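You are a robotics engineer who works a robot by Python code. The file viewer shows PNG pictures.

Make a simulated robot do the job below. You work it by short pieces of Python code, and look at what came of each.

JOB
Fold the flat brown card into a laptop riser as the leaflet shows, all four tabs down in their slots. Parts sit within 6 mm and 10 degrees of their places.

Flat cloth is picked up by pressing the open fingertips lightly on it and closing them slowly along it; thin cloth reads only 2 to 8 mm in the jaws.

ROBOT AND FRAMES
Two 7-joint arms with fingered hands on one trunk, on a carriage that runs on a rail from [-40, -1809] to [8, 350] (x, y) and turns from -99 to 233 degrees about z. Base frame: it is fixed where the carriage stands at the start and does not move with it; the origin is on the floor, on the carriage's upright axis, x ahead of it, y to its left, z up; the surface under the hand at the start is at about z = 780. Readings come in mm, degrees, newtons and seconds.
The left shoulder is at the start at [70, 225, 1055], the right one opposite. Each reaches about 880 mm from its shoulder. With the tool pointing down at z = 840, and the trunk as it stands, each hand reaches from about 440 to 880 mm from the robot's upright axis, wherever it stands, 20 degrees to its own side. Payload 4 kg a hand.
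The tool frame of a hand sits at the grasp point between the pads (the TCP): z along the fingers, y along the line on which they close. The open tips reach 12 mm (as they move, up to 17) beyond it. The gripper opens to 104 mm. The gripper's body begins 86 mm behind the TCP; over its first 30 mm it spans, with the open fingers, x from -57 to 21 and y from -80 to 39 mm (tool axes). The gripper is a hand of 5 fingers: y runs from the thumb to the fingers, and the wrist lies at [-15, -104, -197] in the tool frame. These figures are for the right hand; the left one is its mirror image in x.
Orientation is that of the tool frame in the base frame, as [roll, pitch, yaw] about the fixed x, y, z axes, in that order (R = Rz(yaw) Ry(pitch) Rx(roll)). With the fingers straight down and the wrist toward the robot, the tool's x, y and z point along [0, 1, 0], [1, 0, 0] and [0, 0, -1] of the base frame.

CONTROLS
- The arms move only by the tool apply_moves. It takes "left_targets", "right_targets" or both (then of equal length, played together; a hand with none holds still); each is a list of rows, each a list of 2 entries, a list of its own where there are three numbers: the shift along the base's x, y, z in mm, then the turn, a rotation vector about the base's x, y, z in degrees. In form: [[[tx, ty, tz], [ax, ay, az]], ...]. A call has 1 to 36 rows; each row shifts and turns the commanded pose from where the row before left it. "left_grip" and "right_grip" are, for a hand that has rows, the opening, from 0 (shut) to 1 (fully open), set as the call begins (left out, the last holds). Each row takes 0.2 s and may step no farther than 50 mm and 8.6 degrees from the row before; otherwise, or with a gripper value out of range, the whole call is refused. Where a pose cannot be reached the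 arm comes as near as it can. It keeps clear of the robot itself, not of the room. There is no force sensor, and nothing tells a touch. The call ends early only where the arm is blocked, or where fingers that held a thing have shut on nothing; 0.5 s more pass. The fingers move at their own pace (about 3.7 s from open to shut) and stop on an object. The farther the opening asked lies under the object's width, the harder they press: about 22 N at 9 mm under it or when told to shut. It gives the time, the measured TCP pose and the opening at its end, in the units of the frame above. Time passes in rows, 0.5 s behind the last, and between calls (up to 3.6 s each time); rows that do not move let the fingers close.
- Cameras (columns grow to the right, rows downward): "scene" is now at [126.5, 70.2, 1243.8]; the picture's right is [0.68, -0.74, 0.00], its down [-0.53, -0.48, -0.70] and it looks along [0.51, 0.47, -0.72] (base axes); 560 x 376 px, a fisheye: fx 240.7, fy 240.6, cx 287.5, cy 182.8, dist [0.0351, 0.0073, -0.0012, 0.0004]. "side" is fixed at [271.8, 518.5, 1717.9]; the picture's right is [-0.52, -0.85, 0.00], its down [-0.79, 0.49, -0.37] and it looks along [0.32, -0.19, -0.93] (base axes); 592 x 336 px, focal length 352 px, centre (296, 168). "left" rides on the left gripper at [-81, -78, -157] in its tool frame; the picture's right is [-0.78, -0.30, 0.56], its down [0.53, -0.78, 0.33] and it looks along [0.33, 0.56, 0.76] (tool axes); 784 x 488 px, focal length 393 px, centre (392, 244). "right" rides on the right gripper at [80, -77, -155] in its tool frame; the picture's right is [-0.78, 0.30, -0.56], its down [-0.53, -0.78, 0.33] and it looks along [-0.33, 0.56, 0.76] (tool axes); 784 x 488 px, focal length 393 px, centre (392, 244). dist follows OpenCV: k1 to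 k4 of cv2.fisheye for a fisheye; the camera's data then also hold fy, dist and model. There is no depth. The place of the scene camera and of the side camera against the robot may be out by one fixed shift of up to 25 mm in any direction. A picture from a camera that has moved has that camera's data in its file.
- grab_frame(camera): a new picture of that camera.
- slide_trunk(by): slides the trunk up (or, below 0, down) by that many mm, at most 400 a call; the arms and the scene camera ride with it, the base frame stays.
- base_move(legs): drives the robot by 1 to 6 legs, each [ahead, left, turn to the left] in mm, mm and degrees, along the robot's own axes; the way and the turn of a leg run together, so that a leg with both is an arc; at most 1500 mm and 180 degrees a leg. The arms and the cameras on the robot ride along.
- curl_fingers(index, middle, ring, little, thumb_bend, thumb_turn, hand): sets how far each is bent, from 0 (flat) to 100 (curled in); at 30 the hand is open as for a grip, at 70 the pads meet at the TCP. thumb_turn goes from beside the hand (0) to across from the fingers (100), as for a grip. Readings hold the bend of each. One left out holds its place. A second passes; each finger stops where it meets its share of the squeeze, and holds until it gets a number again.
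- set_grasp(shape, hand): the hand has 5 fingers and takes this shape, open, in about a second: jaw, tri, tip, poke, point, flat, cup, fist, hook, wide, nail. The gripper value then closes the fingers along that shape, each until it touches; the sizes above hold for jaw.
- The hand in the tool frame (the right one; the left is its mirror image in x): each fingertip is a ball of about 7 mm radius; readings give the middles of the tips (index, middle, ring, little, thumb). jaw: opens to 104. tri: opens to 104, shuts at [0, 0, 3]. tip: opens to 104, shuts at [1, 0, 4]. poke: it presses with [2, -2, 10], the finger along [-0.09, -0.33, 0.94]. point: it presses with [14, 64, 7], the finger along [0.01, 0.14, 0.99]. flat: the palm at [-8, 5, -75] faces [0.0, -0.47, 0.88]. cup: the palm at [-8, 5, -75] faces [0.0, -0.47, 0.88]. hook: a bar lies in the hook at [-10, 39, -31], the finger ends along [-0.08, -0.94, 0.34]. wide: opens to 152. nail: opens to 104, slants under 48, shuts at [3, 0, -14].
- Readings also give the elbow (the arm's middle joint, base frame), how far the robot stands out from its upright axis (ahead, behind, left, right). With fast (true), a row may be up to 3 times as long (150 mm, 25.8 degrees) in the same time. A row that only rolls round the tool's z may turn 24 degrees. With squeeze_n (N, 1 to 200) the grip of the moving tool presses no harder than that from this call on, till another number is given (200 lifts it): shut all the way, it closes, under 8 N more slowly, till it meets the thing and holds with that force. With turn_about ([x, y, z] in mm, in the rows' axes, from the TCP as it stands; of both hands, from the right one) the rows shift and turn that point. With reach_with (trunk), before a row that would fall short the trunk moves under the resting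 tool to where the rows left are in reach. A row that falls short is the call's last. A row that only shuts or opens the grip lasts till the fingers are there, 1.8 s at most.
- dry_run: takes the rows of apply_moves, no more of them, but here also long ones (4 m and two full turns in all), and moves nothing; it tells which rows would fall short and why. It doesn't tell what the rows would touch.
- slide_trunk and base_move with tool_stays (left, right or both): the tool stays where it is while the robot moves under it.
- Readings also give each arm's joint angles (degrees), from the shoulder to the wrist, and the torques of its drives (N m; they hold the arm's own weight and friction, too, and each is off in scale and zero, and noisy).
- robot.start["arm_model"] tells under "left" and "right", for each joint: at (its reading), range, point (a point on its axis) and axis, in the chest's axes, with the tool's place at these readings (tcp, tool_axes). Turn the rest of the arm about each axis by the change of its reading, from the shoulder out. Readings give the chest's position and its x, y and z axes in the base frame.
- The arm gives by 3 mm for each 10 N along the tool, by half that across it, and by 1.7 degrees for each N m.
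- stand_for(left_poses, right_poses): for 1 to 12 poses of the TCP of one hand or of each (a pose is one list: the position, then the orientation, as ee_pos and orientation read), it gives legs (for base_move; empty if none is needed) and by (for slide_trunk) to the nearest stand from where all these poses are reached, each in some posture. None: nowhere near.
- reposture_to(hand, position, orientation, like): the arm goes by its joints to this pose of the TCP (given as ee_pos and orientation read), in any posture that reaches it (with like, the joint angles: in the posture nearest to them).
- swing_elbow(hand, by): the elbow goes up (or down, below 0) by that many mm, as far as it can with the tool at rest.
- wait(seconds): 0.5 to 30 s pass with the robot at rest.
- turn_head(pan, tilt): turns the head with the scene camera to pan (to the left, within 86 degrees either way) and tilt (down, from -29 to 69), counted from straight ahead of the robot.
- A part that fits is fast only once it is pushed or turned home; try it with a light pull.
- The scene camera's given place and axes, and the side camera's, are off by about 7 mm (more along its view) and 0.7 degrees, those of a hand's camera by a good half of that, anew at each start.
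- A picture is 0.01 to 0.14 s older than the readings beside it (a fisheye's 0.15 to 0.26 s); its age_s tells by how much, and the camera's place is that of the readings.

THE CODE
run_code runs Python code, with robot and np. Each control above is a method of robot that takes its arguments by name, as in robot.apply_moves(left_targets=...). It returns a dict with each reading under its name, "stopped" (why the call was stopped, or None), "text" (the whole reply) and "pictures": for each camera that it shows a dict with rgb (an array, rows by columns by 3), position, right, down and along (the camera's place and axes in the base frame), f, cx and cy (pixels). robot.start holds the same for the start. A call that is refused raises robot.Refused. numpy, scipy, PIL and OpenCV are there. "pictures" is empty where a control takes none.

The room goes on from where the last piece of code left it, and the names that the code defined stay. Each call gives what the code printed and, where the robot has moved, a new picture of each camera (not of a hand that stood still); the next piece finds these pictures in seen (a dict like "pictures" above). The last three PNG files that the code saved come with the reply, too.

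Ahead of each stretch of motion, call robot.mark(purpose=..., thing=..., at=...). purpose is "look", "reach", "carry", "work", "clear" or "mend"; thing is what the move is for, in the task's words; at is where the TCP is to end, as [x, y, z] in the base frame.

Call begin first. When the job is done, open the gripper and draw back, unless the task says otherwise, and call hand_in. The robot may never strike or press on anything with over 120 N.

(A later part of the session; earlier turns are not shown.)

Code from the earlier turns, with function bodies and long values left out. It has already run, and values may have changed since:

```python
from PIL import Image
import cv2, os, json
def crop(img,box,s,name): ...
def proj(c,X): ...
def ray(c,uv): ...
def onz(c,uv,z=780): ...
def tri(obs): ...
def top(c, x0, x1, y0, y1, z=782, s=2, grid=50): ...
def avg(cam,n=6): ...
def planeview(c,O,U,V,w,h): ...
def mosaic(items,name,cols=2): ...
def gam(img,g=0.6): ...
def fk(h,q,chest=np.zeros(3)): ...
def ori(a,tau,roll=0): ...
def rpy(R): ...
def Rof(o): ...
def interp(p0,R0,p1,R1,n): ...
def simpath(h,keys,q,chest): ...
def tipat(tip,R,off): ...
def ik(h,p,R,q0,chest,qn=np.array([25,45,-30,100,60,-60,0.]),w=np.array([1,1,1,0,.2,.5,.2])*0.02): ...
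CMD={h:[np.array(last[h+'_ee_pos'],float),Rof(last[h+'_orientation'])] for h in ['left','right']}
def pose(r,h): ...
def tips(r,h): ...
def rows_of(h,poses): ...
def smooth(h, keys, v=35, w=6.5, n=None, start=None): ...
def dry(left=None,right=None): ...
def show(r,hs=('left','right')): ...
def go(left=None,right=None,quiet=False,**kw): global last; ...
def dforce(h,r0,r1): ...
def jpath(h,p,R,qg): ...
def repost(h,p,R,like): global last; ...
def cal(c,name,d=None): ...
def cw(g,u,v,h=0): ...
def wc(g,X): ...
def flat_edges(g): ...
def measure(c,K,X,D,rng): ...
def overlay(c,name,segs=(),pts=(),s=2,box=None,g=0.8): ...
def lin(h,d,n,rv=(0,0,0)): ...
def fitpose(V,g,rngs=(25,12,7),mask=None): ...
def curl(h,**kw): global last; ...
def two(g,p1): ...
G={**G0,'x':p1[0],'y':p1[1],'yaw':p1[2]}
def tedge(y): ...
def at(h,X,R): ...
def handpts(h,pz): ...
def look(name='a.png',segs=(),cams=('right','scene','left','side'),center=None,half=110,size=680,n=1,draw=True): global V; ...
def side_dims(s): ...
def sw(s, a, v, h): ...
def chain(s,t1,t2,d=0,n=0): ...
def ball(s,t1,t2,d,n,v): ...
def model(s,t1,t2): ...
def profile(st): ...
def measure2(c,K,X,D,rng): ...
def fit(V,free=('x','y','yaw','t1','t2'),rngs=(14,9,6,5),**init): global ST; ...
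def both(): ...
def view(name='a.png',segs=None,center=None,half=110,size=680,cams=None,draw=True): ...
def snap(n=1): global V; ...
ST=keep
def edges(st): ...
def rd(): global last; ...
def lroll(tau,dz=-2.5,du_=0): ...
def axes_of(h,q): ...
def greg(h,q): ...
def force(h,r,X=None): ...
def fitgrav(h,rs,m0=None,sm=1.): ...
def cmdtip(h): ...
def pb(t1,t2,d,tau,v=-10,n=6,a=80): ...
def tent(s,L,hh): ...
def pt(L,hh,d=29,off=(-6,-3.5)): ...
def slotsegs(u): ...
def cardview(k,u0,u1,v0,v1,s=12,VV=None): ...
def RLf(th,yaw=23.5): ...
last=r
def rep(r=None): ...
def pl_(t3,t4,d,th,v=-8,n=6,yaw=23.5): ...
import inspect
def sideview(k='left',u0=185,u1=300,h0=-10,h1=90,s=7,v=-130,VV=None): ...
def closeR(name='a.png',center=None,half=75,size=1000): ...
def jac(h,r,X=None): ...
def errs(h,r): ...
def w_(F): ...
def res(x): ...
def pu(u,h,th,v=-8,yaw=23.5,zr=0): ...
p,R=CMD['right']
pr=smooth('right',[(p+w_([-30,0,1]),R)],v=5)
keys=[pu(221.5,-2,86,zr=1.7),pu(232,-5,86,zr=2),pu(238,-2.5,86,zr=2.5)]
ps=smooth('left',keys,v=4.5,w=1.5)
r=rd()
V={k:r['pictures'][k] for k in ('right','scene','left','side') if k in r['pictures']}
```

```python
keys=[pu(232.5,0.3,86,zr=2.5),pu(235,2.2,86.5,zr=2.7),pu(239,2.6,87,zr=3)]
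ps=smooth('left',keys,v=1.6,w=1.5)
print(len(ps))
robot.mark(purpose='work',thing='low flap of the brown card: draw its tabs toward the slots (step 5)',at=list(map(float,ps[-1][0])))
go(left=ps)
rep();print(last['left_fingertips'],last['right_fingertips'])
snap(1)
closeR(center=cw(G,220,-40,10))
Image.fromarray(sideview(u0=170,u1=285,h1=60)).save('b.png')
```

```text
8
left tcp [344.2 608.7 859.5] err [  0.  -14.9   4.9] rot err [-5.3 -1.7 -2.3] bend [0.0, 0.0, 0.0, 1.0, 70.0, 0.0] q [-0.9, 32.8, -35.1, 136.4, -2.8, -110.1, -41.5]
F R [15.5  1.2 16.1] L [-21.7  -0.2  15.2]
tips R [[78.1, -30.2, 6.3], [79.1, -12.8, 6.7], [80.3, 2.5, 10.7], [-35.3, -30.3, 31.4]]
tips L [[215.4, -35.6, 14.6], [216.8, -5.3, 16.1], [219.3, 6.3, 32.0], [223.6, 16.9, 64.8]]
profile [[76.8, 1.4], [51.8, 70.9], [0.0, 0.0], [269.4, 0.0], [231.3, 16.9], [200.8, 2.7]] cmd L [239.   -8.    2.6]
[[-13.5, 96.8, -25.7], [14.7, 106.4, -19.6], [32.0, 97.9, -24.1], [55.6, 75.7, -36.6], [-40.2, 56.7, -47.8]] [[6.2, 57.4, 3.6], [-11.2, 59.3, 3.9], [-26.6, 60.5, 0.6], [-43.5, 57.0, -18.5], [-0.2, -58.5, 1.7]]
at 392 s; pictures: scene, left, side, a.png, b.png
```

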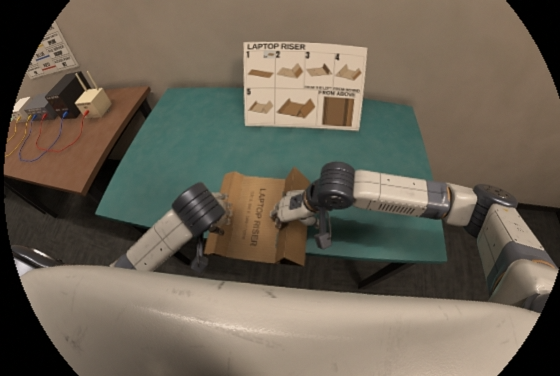

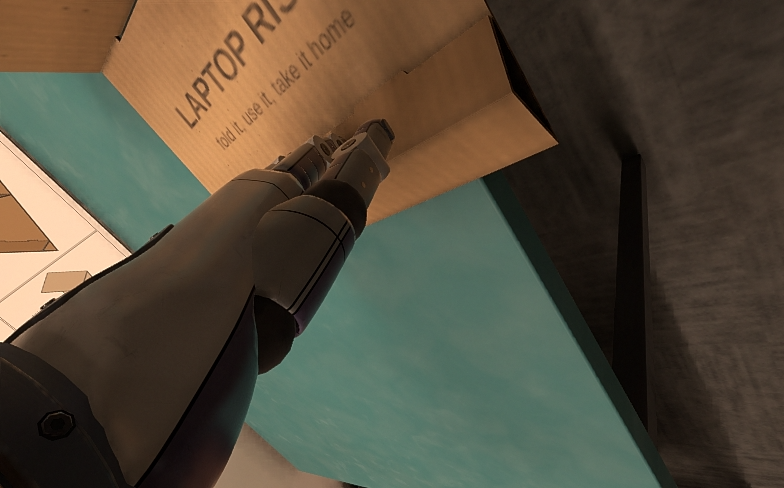

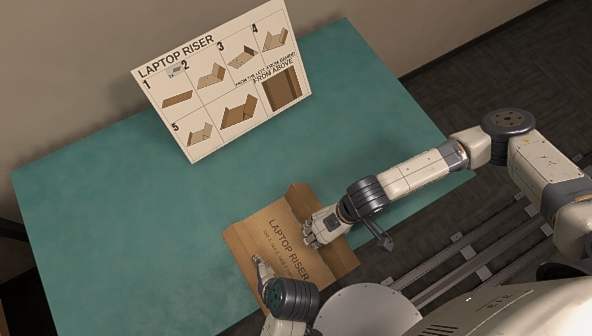

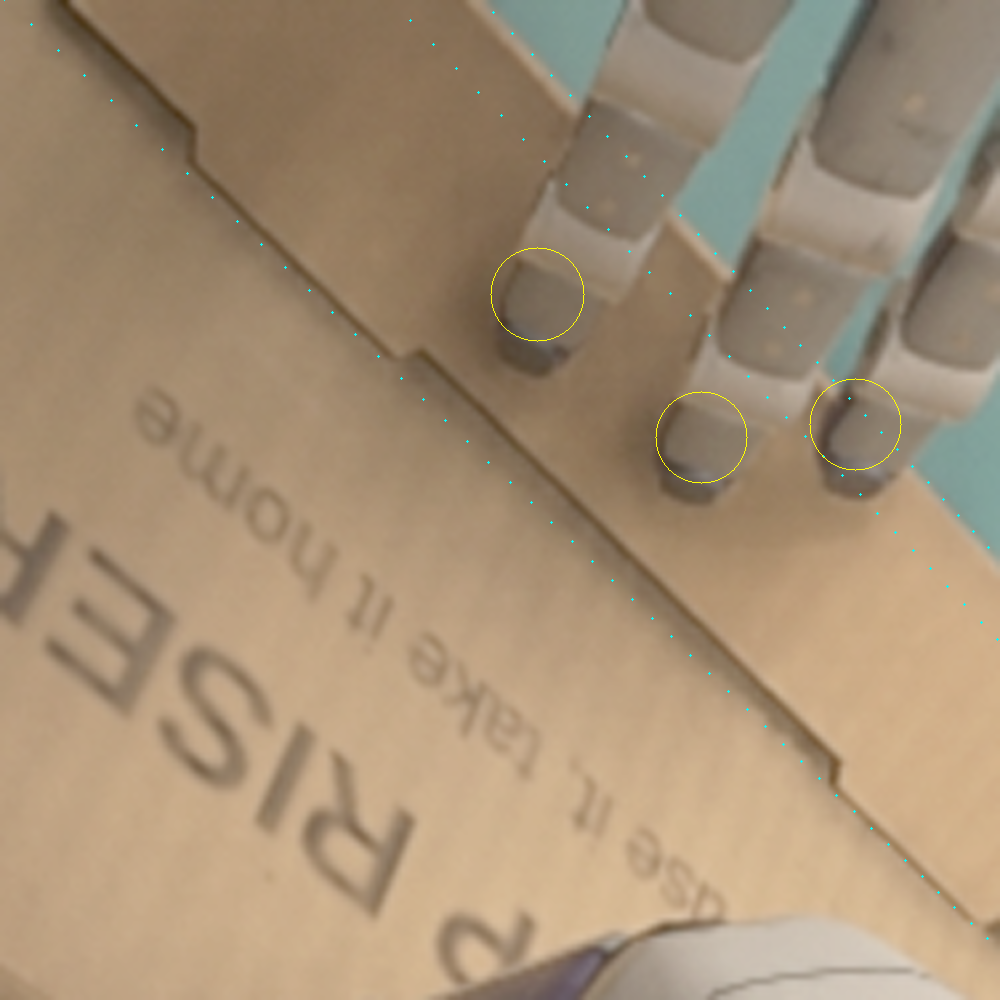

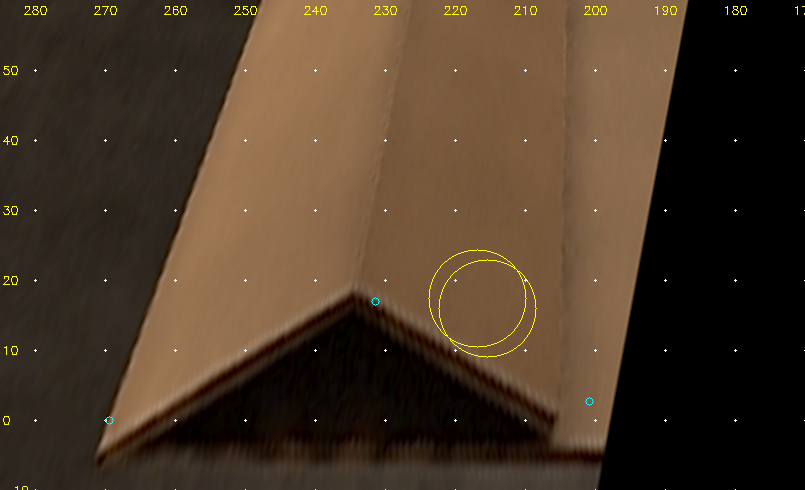

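```python
keys=[pu(240.5,0.8,88,zr=3),pu(247,1.0,90.5,zr=3.2),pu(253,0.5,92,zr=3.5)]
ps=smooth('left',keys,v=2.2,w=1.5)
print(len(ps))
t=dry(left=ps)
if t.startswith('every'):
    robot.mark(purpose='work',thing='low flap of the brown card: draw its tabs toward the slots (step 5)',at=list(map(float,ps[-1][0])))
    go(left=ps)
    rep();print(last['left_fingertips'],last['right_fingertips'])
    snap(1)
    closeR(center=cw(G,220,-40,10))
    Image.fromarray(sideview(u0=170,u1=285,h1=60)).save('b.png')
```

```text
7
every row is in reach
left fingertips at the last pose, as now bent (base frame): [[367.0, 568.0, 784.0], [391.0, 568.0, 782.0], [407.0, 570.0, 800.0], [418.0, 569.0, 833.0], [322.0, 563.0, 814.0]]
left tcp [343.1 611.1 865.4] err [ -0.9 -19.8   7. ] rot err [-7.1 -2.4 -2.3] bend [0.0, 0.0, 0.0, 1.0, 70.0, 0.0] q [-2.6, 29.2, -33.7, 136.1, -9.4, -111.6, -46.5]
F R [15.3  1.5 16.4] L [-26.7   1.1  20.3]
tips R [[79.6, -30.5, 8.1], [80.7, -13.8, 7.2], [81.4, 1.7, 11.7], [-34.2, -31.1, 32.4]]
tips L [[218.2, -32.0, 17.1], [218.8, -9.3, 16.3], [224.9, 6.5, 34.5], [227.5, 16.7, 67.6]]
profile [[76.8, 1.4], [51.8, 70.9], [0.0, 0.0], [269.4, 0.0], [231.3, 16.9], [200.8, 2.7]] cmd L [253.   -8.    0.5]
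[[-10.6, 99.4, -28.2], [9.6, 108.6, -23.0], [32.0, 97.9, -24.1], [55.6, 75.7, -36.6], [-40.2, 56.7, -47.8]] [[5.6, 57.7, 2.7], [-10.9, 59.8, 4.3], [-26.6, 60.5, 0.6], [-43.5, 57.0, -18.5], [-0.2, -58.5, 1.7]]
at 398 s; pictures: scene, left, side, a.png, b.png
```

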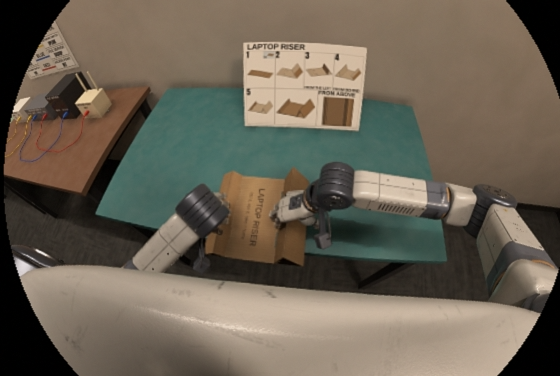

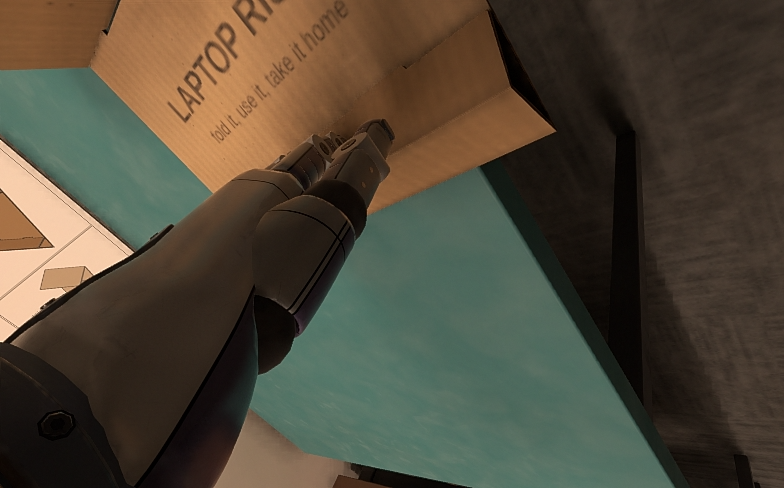

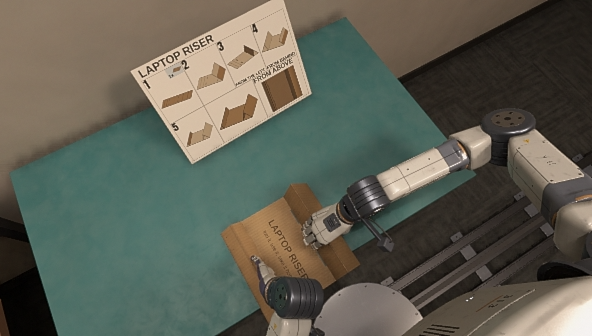

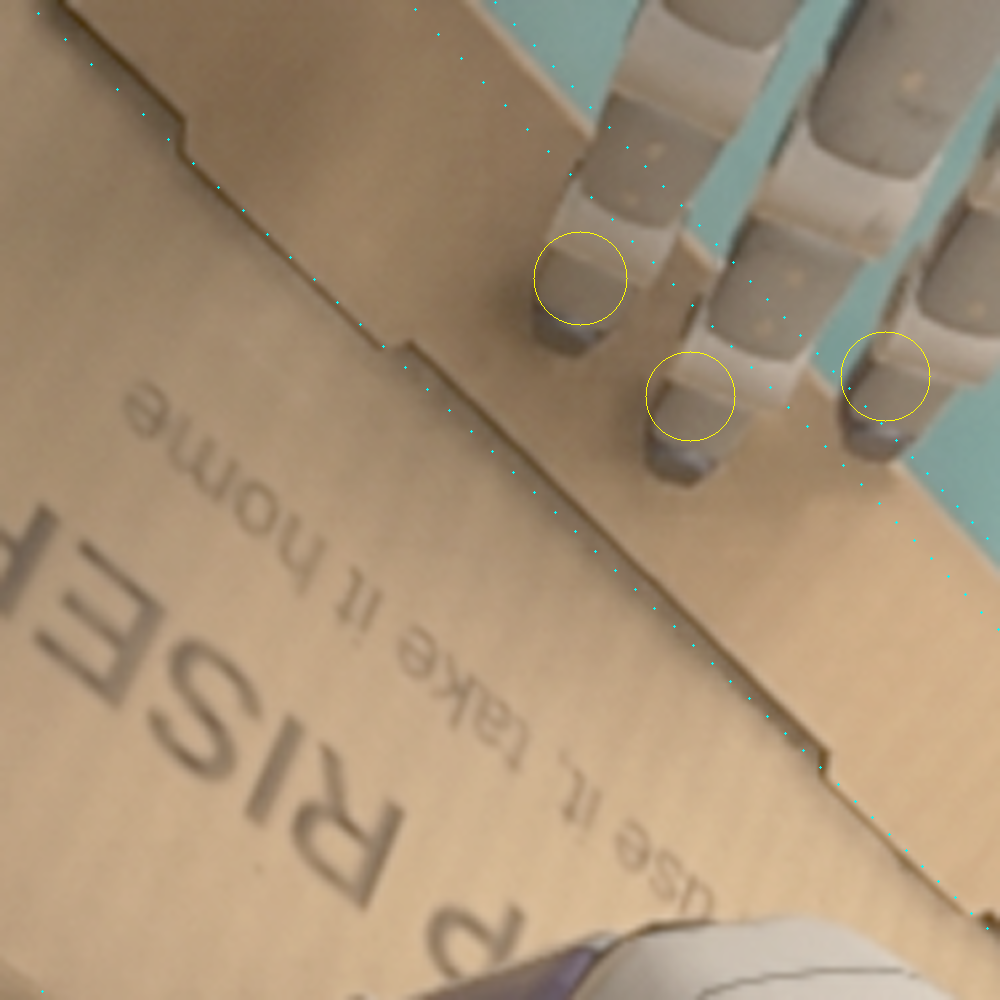

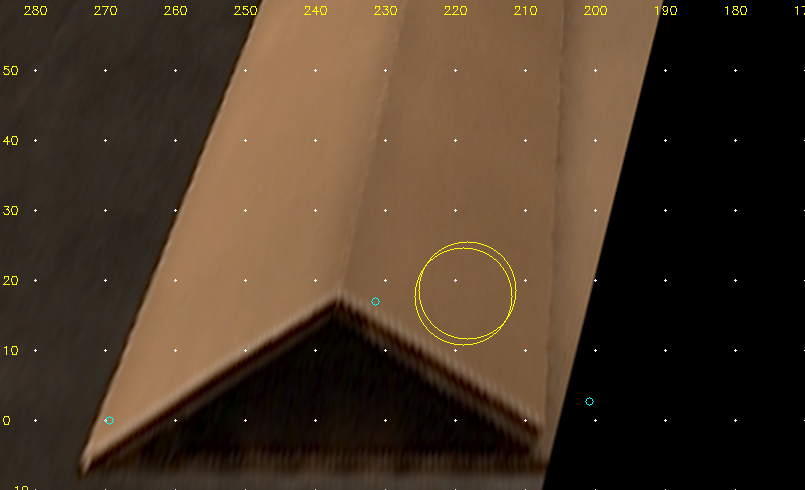

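```python
rd();show(last,['left','right']);rep();print(last['left_fingertips'],last['right_fingertips'])
snap(1)
closeR(center=cw(G,220,-40,10))
Image.fromarray(sideview(u0=170,u1=285,h1=60)).save('b.png')
```

```text
left tcp [343.6 611.6 867.2] err [ -0.4 -19.3   8.8] rot err [-7.1 -2.6 -2.4] bend [1.0, 0.0, 0.0, 1.0, 70.0, 0.0] q [-2.7, 29.3, -33.6, 136.3, -9.3, -111.5, -46.5]
right tcp [373.4 339.6 806.2] err [ 1.3 10.9 12. ] rot err [ 3.5 -1.   0.5] bend [32.0, 30.0, 30.0, 30.0, 34.0, 97.0] q [53.3, 30.3, -89.4, 112.7, 52.0, -60.2, -4.3]
F R [18.4  1.9 14.8] L [-25.9  -0.2  24. ]
tips R [[80.1, -28.9, 8.4], [80.5, -12.1, 8.1], [81.9, 3.2, 12.1], [-33.6, -29.7, 32.9]]
tips L [[224.4, -32.6, 18.7], [224.3, -8.3, 17.7], [225.3, 7.1, 36.6], [227.9, 17.2, 69.7]]
profile [[76.8, 1.4], [51.8, 70.9], [0.0, 0.0], [269.4, 0.0], [231.3, 16.9], [200.8, 2.7]] cmd L [253.   -8.    0.5]
[[-11.5, 96.1, -23.4], [10.0, 106.5, -18.4], [32.0, 97.9, -24.1], [55.6, 75.7, -36.6], [-40.2, 56.7, -47.8]] [[5.6, 57.7, 2.7], [-11.1, 59.1, 3.9], [-26.6, 60.5, 0.6], [-43.5, 57.0, -18.5], [-0.2, -58.5, 1.7]]
at 403 s; pictures: scene, side, a.png, b.png
```

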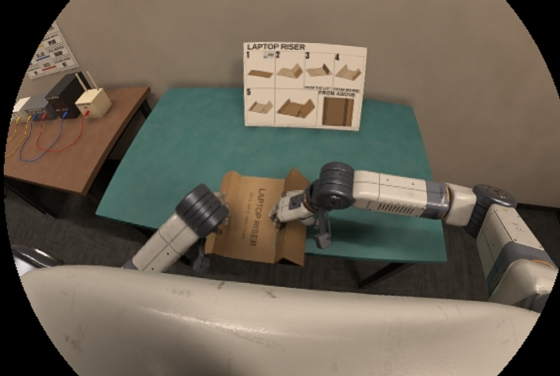

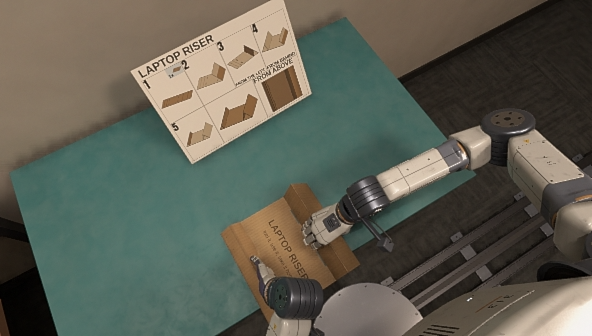

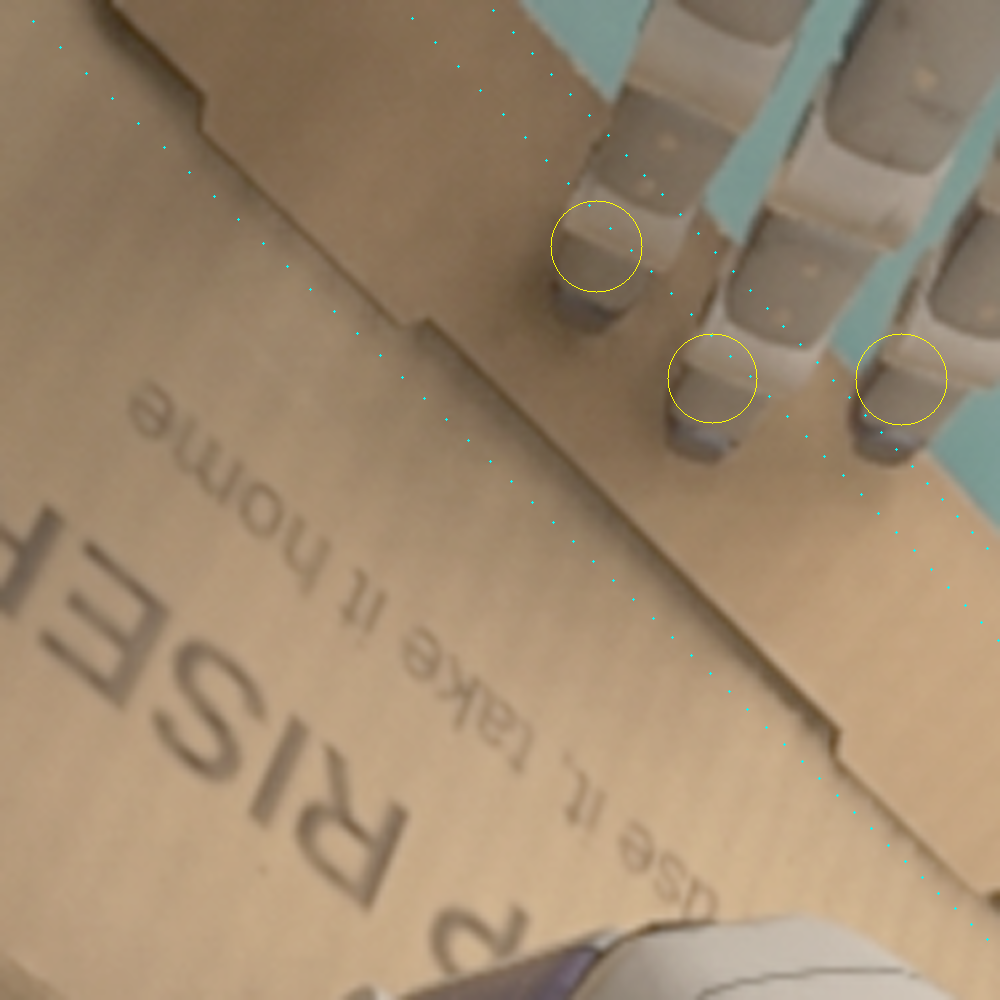

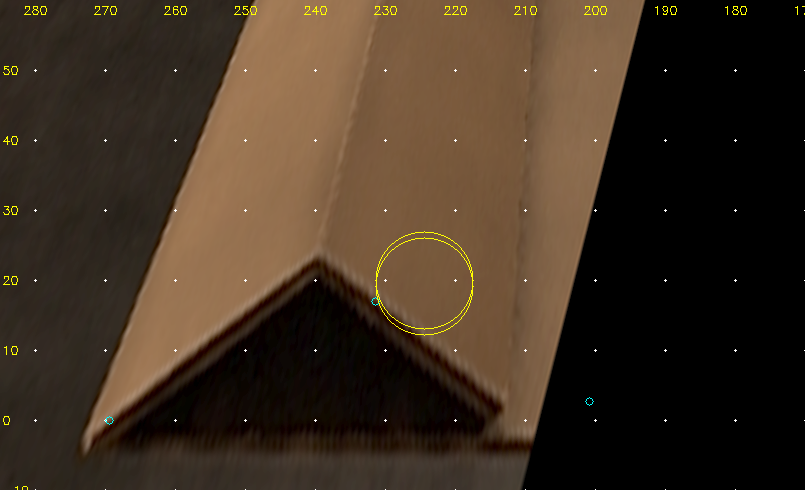

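```python
ps=smooth('left',[pu(253,7.5,92,zr=3.5)],n=10)
robot.mark(purpose='work',thing='low flap of the brown card: draw its tabs toward the slots (step 5)',at=list(map(float,ps[-1][0])))
go(left=ps)
rep();print(last['left_fingertips'],last['right_fingertips'])
snap(1)
closeR(center=cw(G,220,-40,10))
Image.fromarray(sideview(u0=190,u1=295,h1=60)).save('b.png')
```

```text
left tcp [342.8 619.  871.1] err [ -1.2 -11.9   5.7] rot err [-4.5 -2.  -1.9] bend [2.0, 2.0, 0.0, 1.0, 70.0, 0.0] q [-4.3, 25.3, -31.1, 135.8, -14.9, -113.1, -52.7]
F R [18.3  1.9 14.7] L [-15.9  -0.6  17. ]
tips R [[81.1, -29.8, 7.1], [80.7, -13.0, 7.7], [83.3, 2.3, 11.2], [-32.1, -30.7, 32.1]]
tips L [[236.0, -36.3, 19.7], [238.7, -8.1, 20.2], [235.5, 6.5, 36.7], [236.7, 16.9, 69.8]]
profile [[76.8, 1.4], [51.8, 70.9], [0.0, 0.0], [269.4, 0.0], [231.3, 16.9], [200.8, 2.7]] cmd L [253.   -8.    7.5]
[[-13.9, 94.1, -23.3], [11.9, 103.4, -16.2], [32.0, 97.9, -24.1], [55.6, 75.7, -36.6], [-40.2, 56.7, -47.8]] [[5.5, 57.3, 3.3], [-11.3, 57.8, 3.7], [-26.6, 60.5, 0.6], [-43.5, 57.0, -18.5], [-0.2, -58.5, 1.7]]
at 409 s; pictures: scene, left, side, a.png, b.png
```

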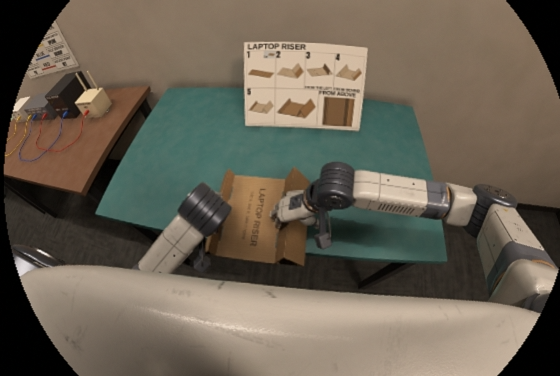

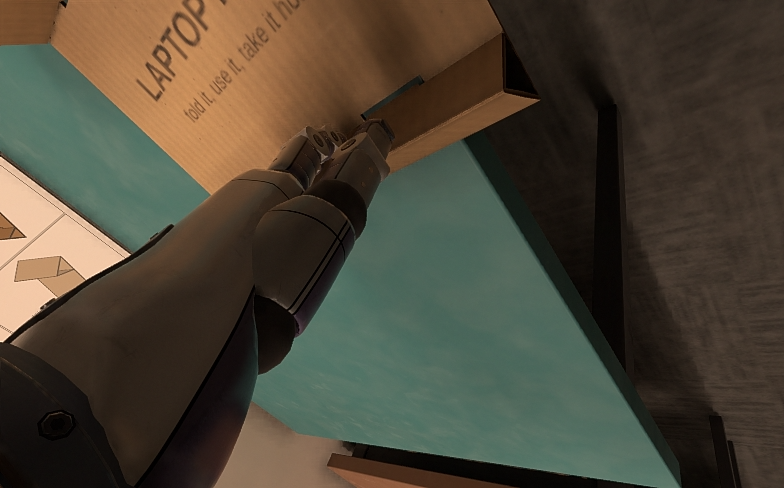

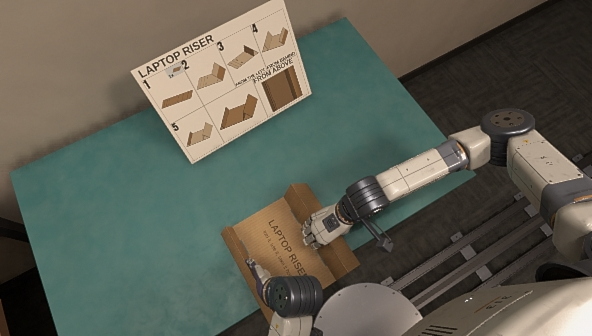

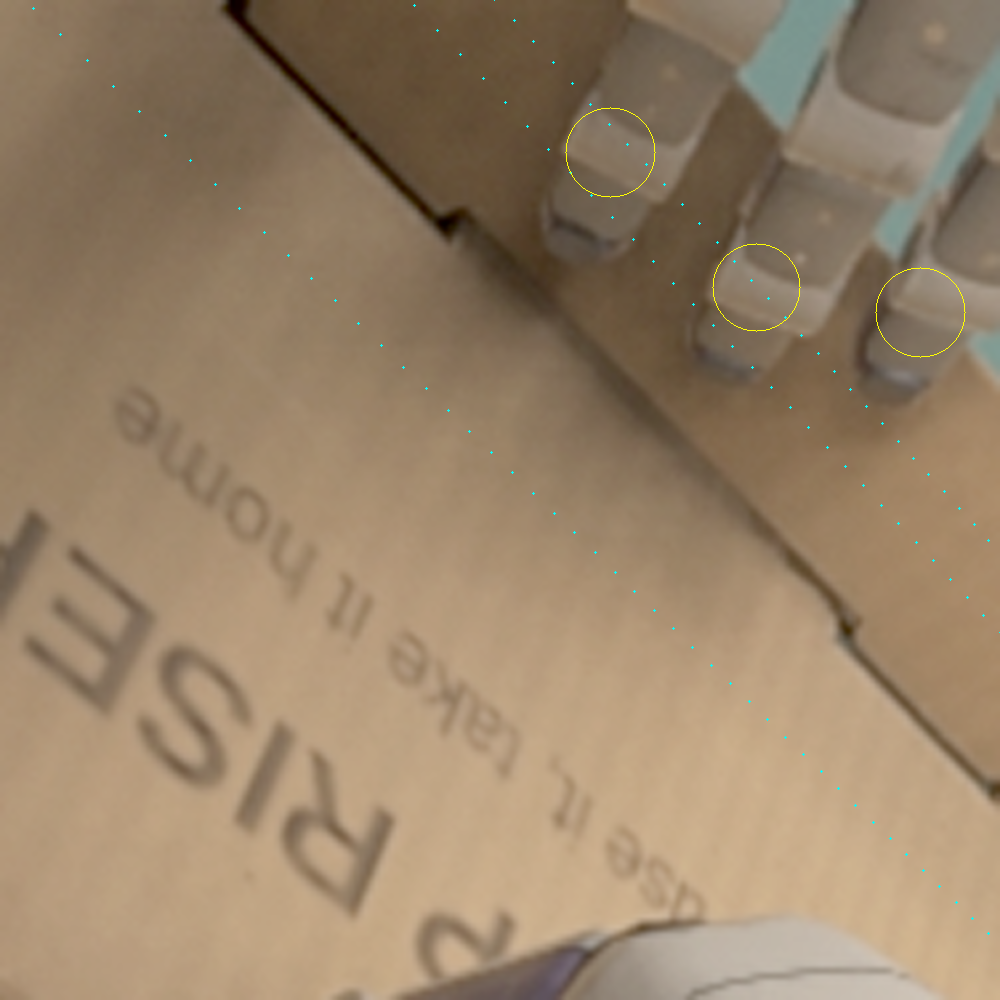

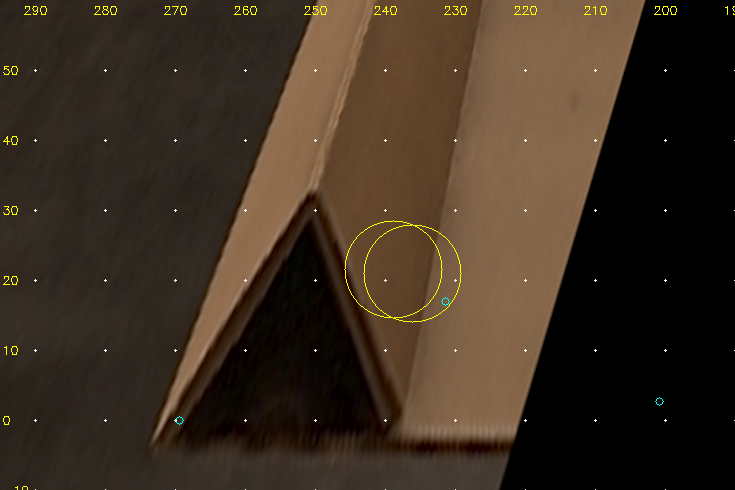

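```python
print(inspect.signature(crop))
L0=seen['left']['rgb']
rd();show(last,['left','right']);rep();print(last['left_fingertips'])
snap(1)
def big(im,x0,y0,x1,y1,s): return cv2.resize(gam(im[y0:y1,x0:x1],.7),None,fx=s,fy=s,interpolation=cv2.INTER_CUBIC)
Image.fromarray(np.vstack([big(L0,330,15,560,145,5),big(V['left']['rgb'],330,15,560,145,5)])).save('a.png')
Image.fromarray(big(V['right']['rgb'],380,0,640,210,5)).save('b.png')
Image.fromarray(sideview(u0=190,u1=295,h1=60)).save('c.png')
```

```text
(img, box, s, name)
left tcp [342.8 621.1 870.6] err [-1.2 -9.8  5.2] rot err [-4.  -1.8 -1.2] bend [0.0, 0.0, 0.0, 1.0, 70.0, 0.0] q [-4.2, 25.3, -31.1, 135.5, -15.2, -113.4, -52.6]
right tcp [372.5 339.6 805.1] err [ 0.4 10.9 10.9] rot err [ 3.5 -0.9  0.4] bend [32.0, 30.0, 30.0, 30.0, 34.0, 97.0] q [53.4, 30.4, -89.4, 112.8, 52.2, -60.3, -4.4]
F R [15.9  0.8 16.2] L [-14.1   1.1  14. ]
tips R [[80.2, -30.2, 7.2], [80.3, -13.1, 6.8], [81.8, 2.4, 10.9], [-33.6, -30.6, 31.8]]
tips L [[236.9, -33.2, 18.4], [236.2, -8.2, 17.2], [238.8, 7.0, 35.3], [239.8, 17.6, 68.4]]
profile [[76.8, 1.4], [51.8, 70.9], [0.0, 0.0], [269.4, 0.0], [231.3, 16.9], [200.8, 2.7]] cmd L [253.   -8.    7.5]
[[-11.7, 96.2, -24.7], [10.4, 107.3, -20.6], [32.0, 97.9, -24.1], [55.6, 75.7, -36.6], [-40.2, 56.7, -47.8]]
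at 413 s; pictures: scene, left, side, a.png, b.png, c.png
```

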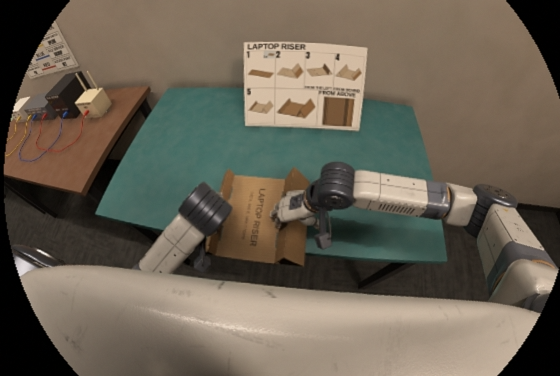

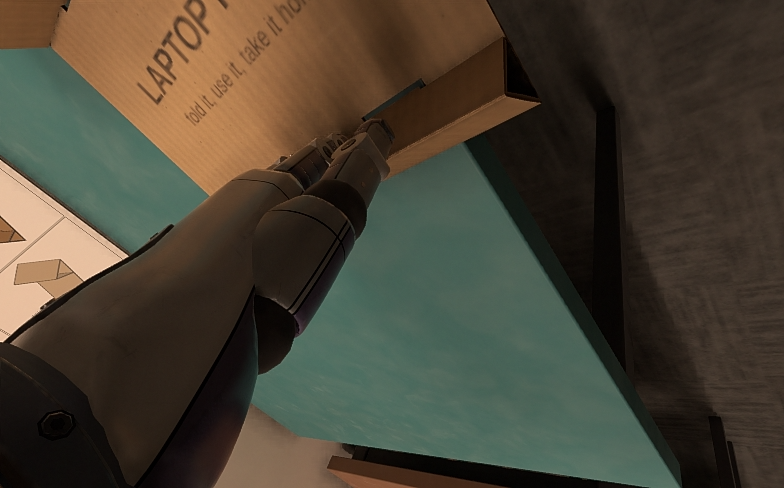

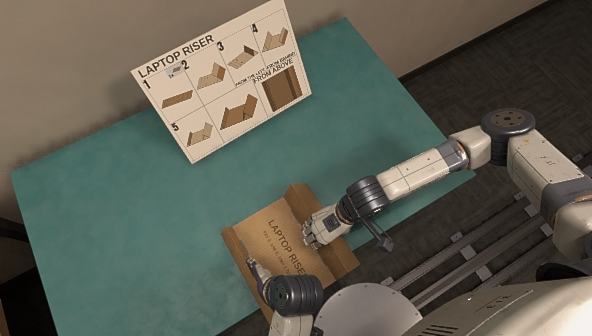

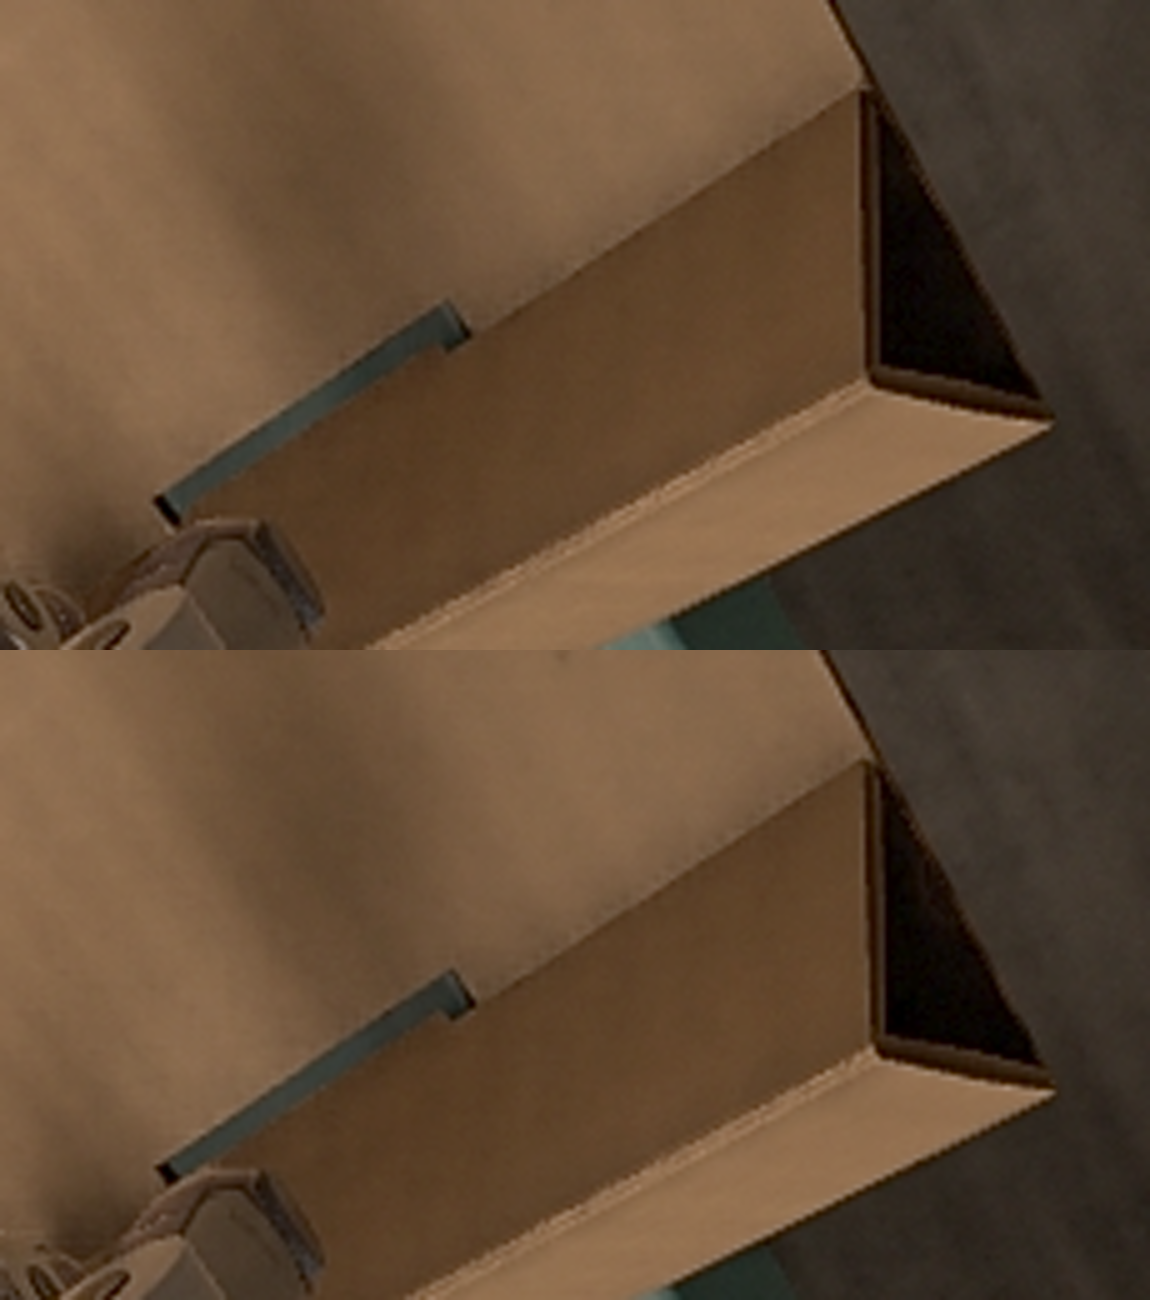

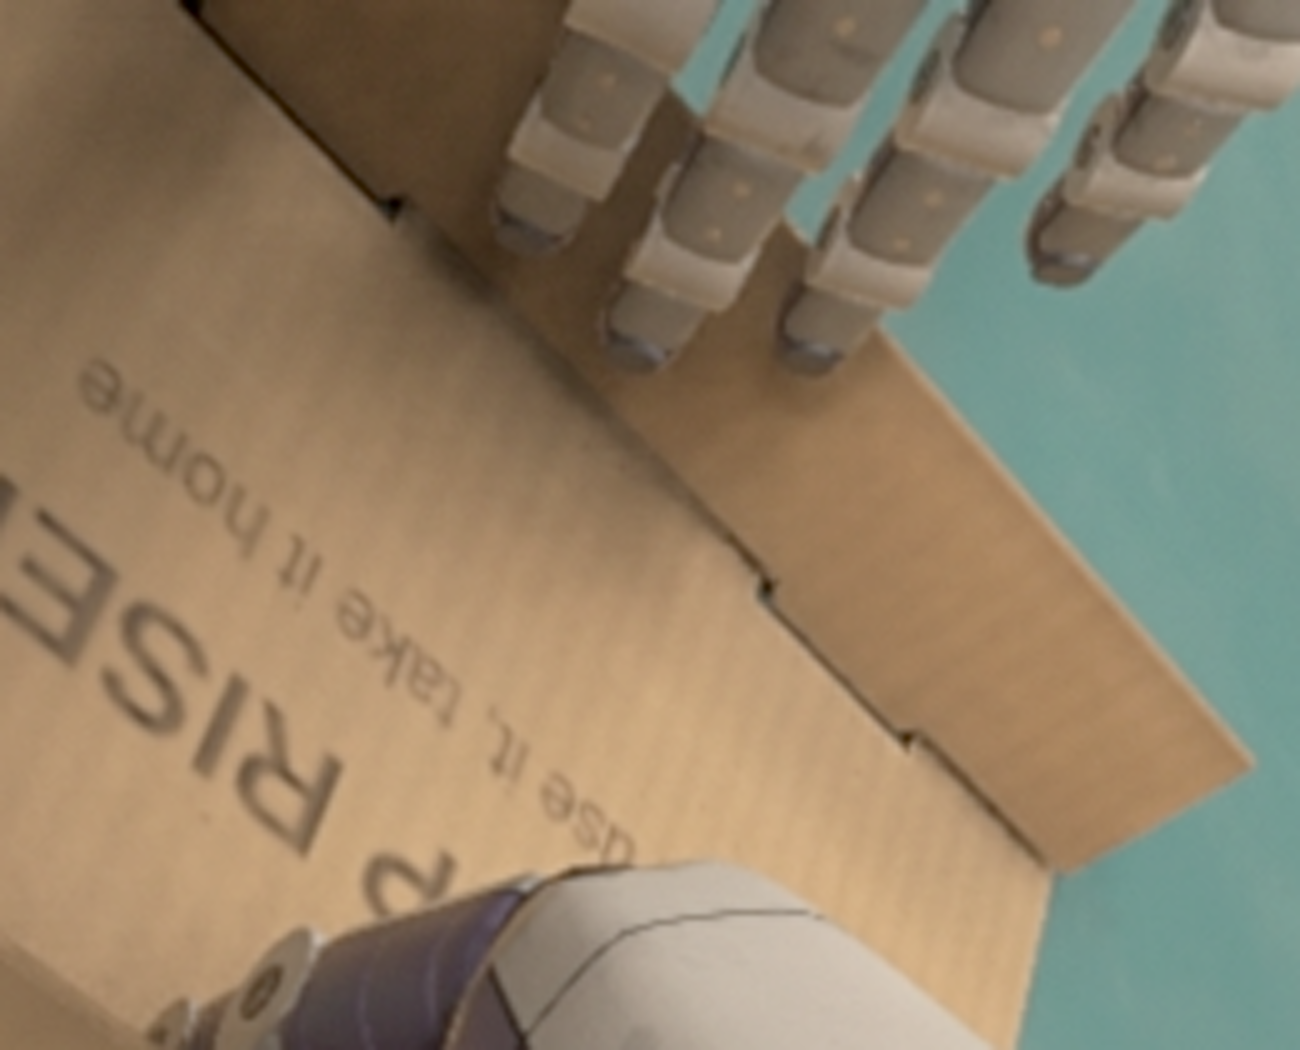

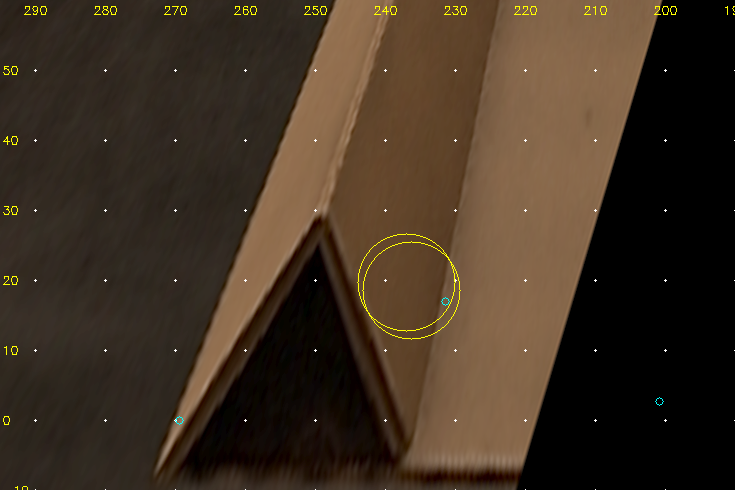

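```python
ps=smooth('left',[pu(251.5,2.5,92,zr=3.5),pu(244,4,90,zr=3)],v=1.5,w=1.5)
print(len(ps))
robot.mark(purpose='work',thing='low flap of the brown card: push its tabs down into the slots (step 5)',at=list(map(float,ps[-1][0])))
go(left=ps)
rep();print(last['left_fingertips'],last['right_fingertips'])
snap(1)
Image.fromarray(big(V['left']['rgb'],330,15,560,145,5)).save('a.png')
Image.fromarray(big(V['right']['rgb'],380,0,640,210,5)).save('b.png')
Image.fromarray(sideview(u0=190,u1=295,h1=60)).save('c.png')
```

```text
9
left tcp [344.6 618.  864.7] err [ 0.2 -6.9  5.1] rot err [-3.2 -1.7 -1.1] bend [0.0, 1.0, 0.0, 1.0, 70.0, 0.0] q [-4.8, 25.2, -30.7, 135.1, -14.3, -111.8, -52.1]
F R [14.1  0.7 16.9] L [-9.1  0.5 13.2]
tips R [[80.0, -30.2, 7.5], [80.1, -13.1, 7.1], [81.6, 2.4, 11.2], [-33.8, -30.6, 32.1]]
tips L [[233.0, -33.9, 13.0], [235.8, -7.9, 13.8], [234.2, 8.3, 30.8], [235.8, 18.8, 63.8]]
profile [[76.8, 1.4], [51.8, 70.9], [0.0, 0.0], [269.4, 0.0], [231.3, 16.9], [200.8, 2.7]] cmd L [244.  -8.   4.]
[[-13.7, 95.8, -23.9], [10.3, 103.9, -17.4], [32.0, 97.9, -24.1], [55.6, 75.7, -36.6], [-40.2, 56.7, -47.8]] [[6.0, 57.8, 2.8], [-11.0, 58.9, 4.1], [-26.6, 60.5, 0.6], [-43.5, 57.0, -18.5], [-0.2, -58.5, 1.7]]
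at 419 s; pictures: scene, left, side, a.png, b.png, c.png
```

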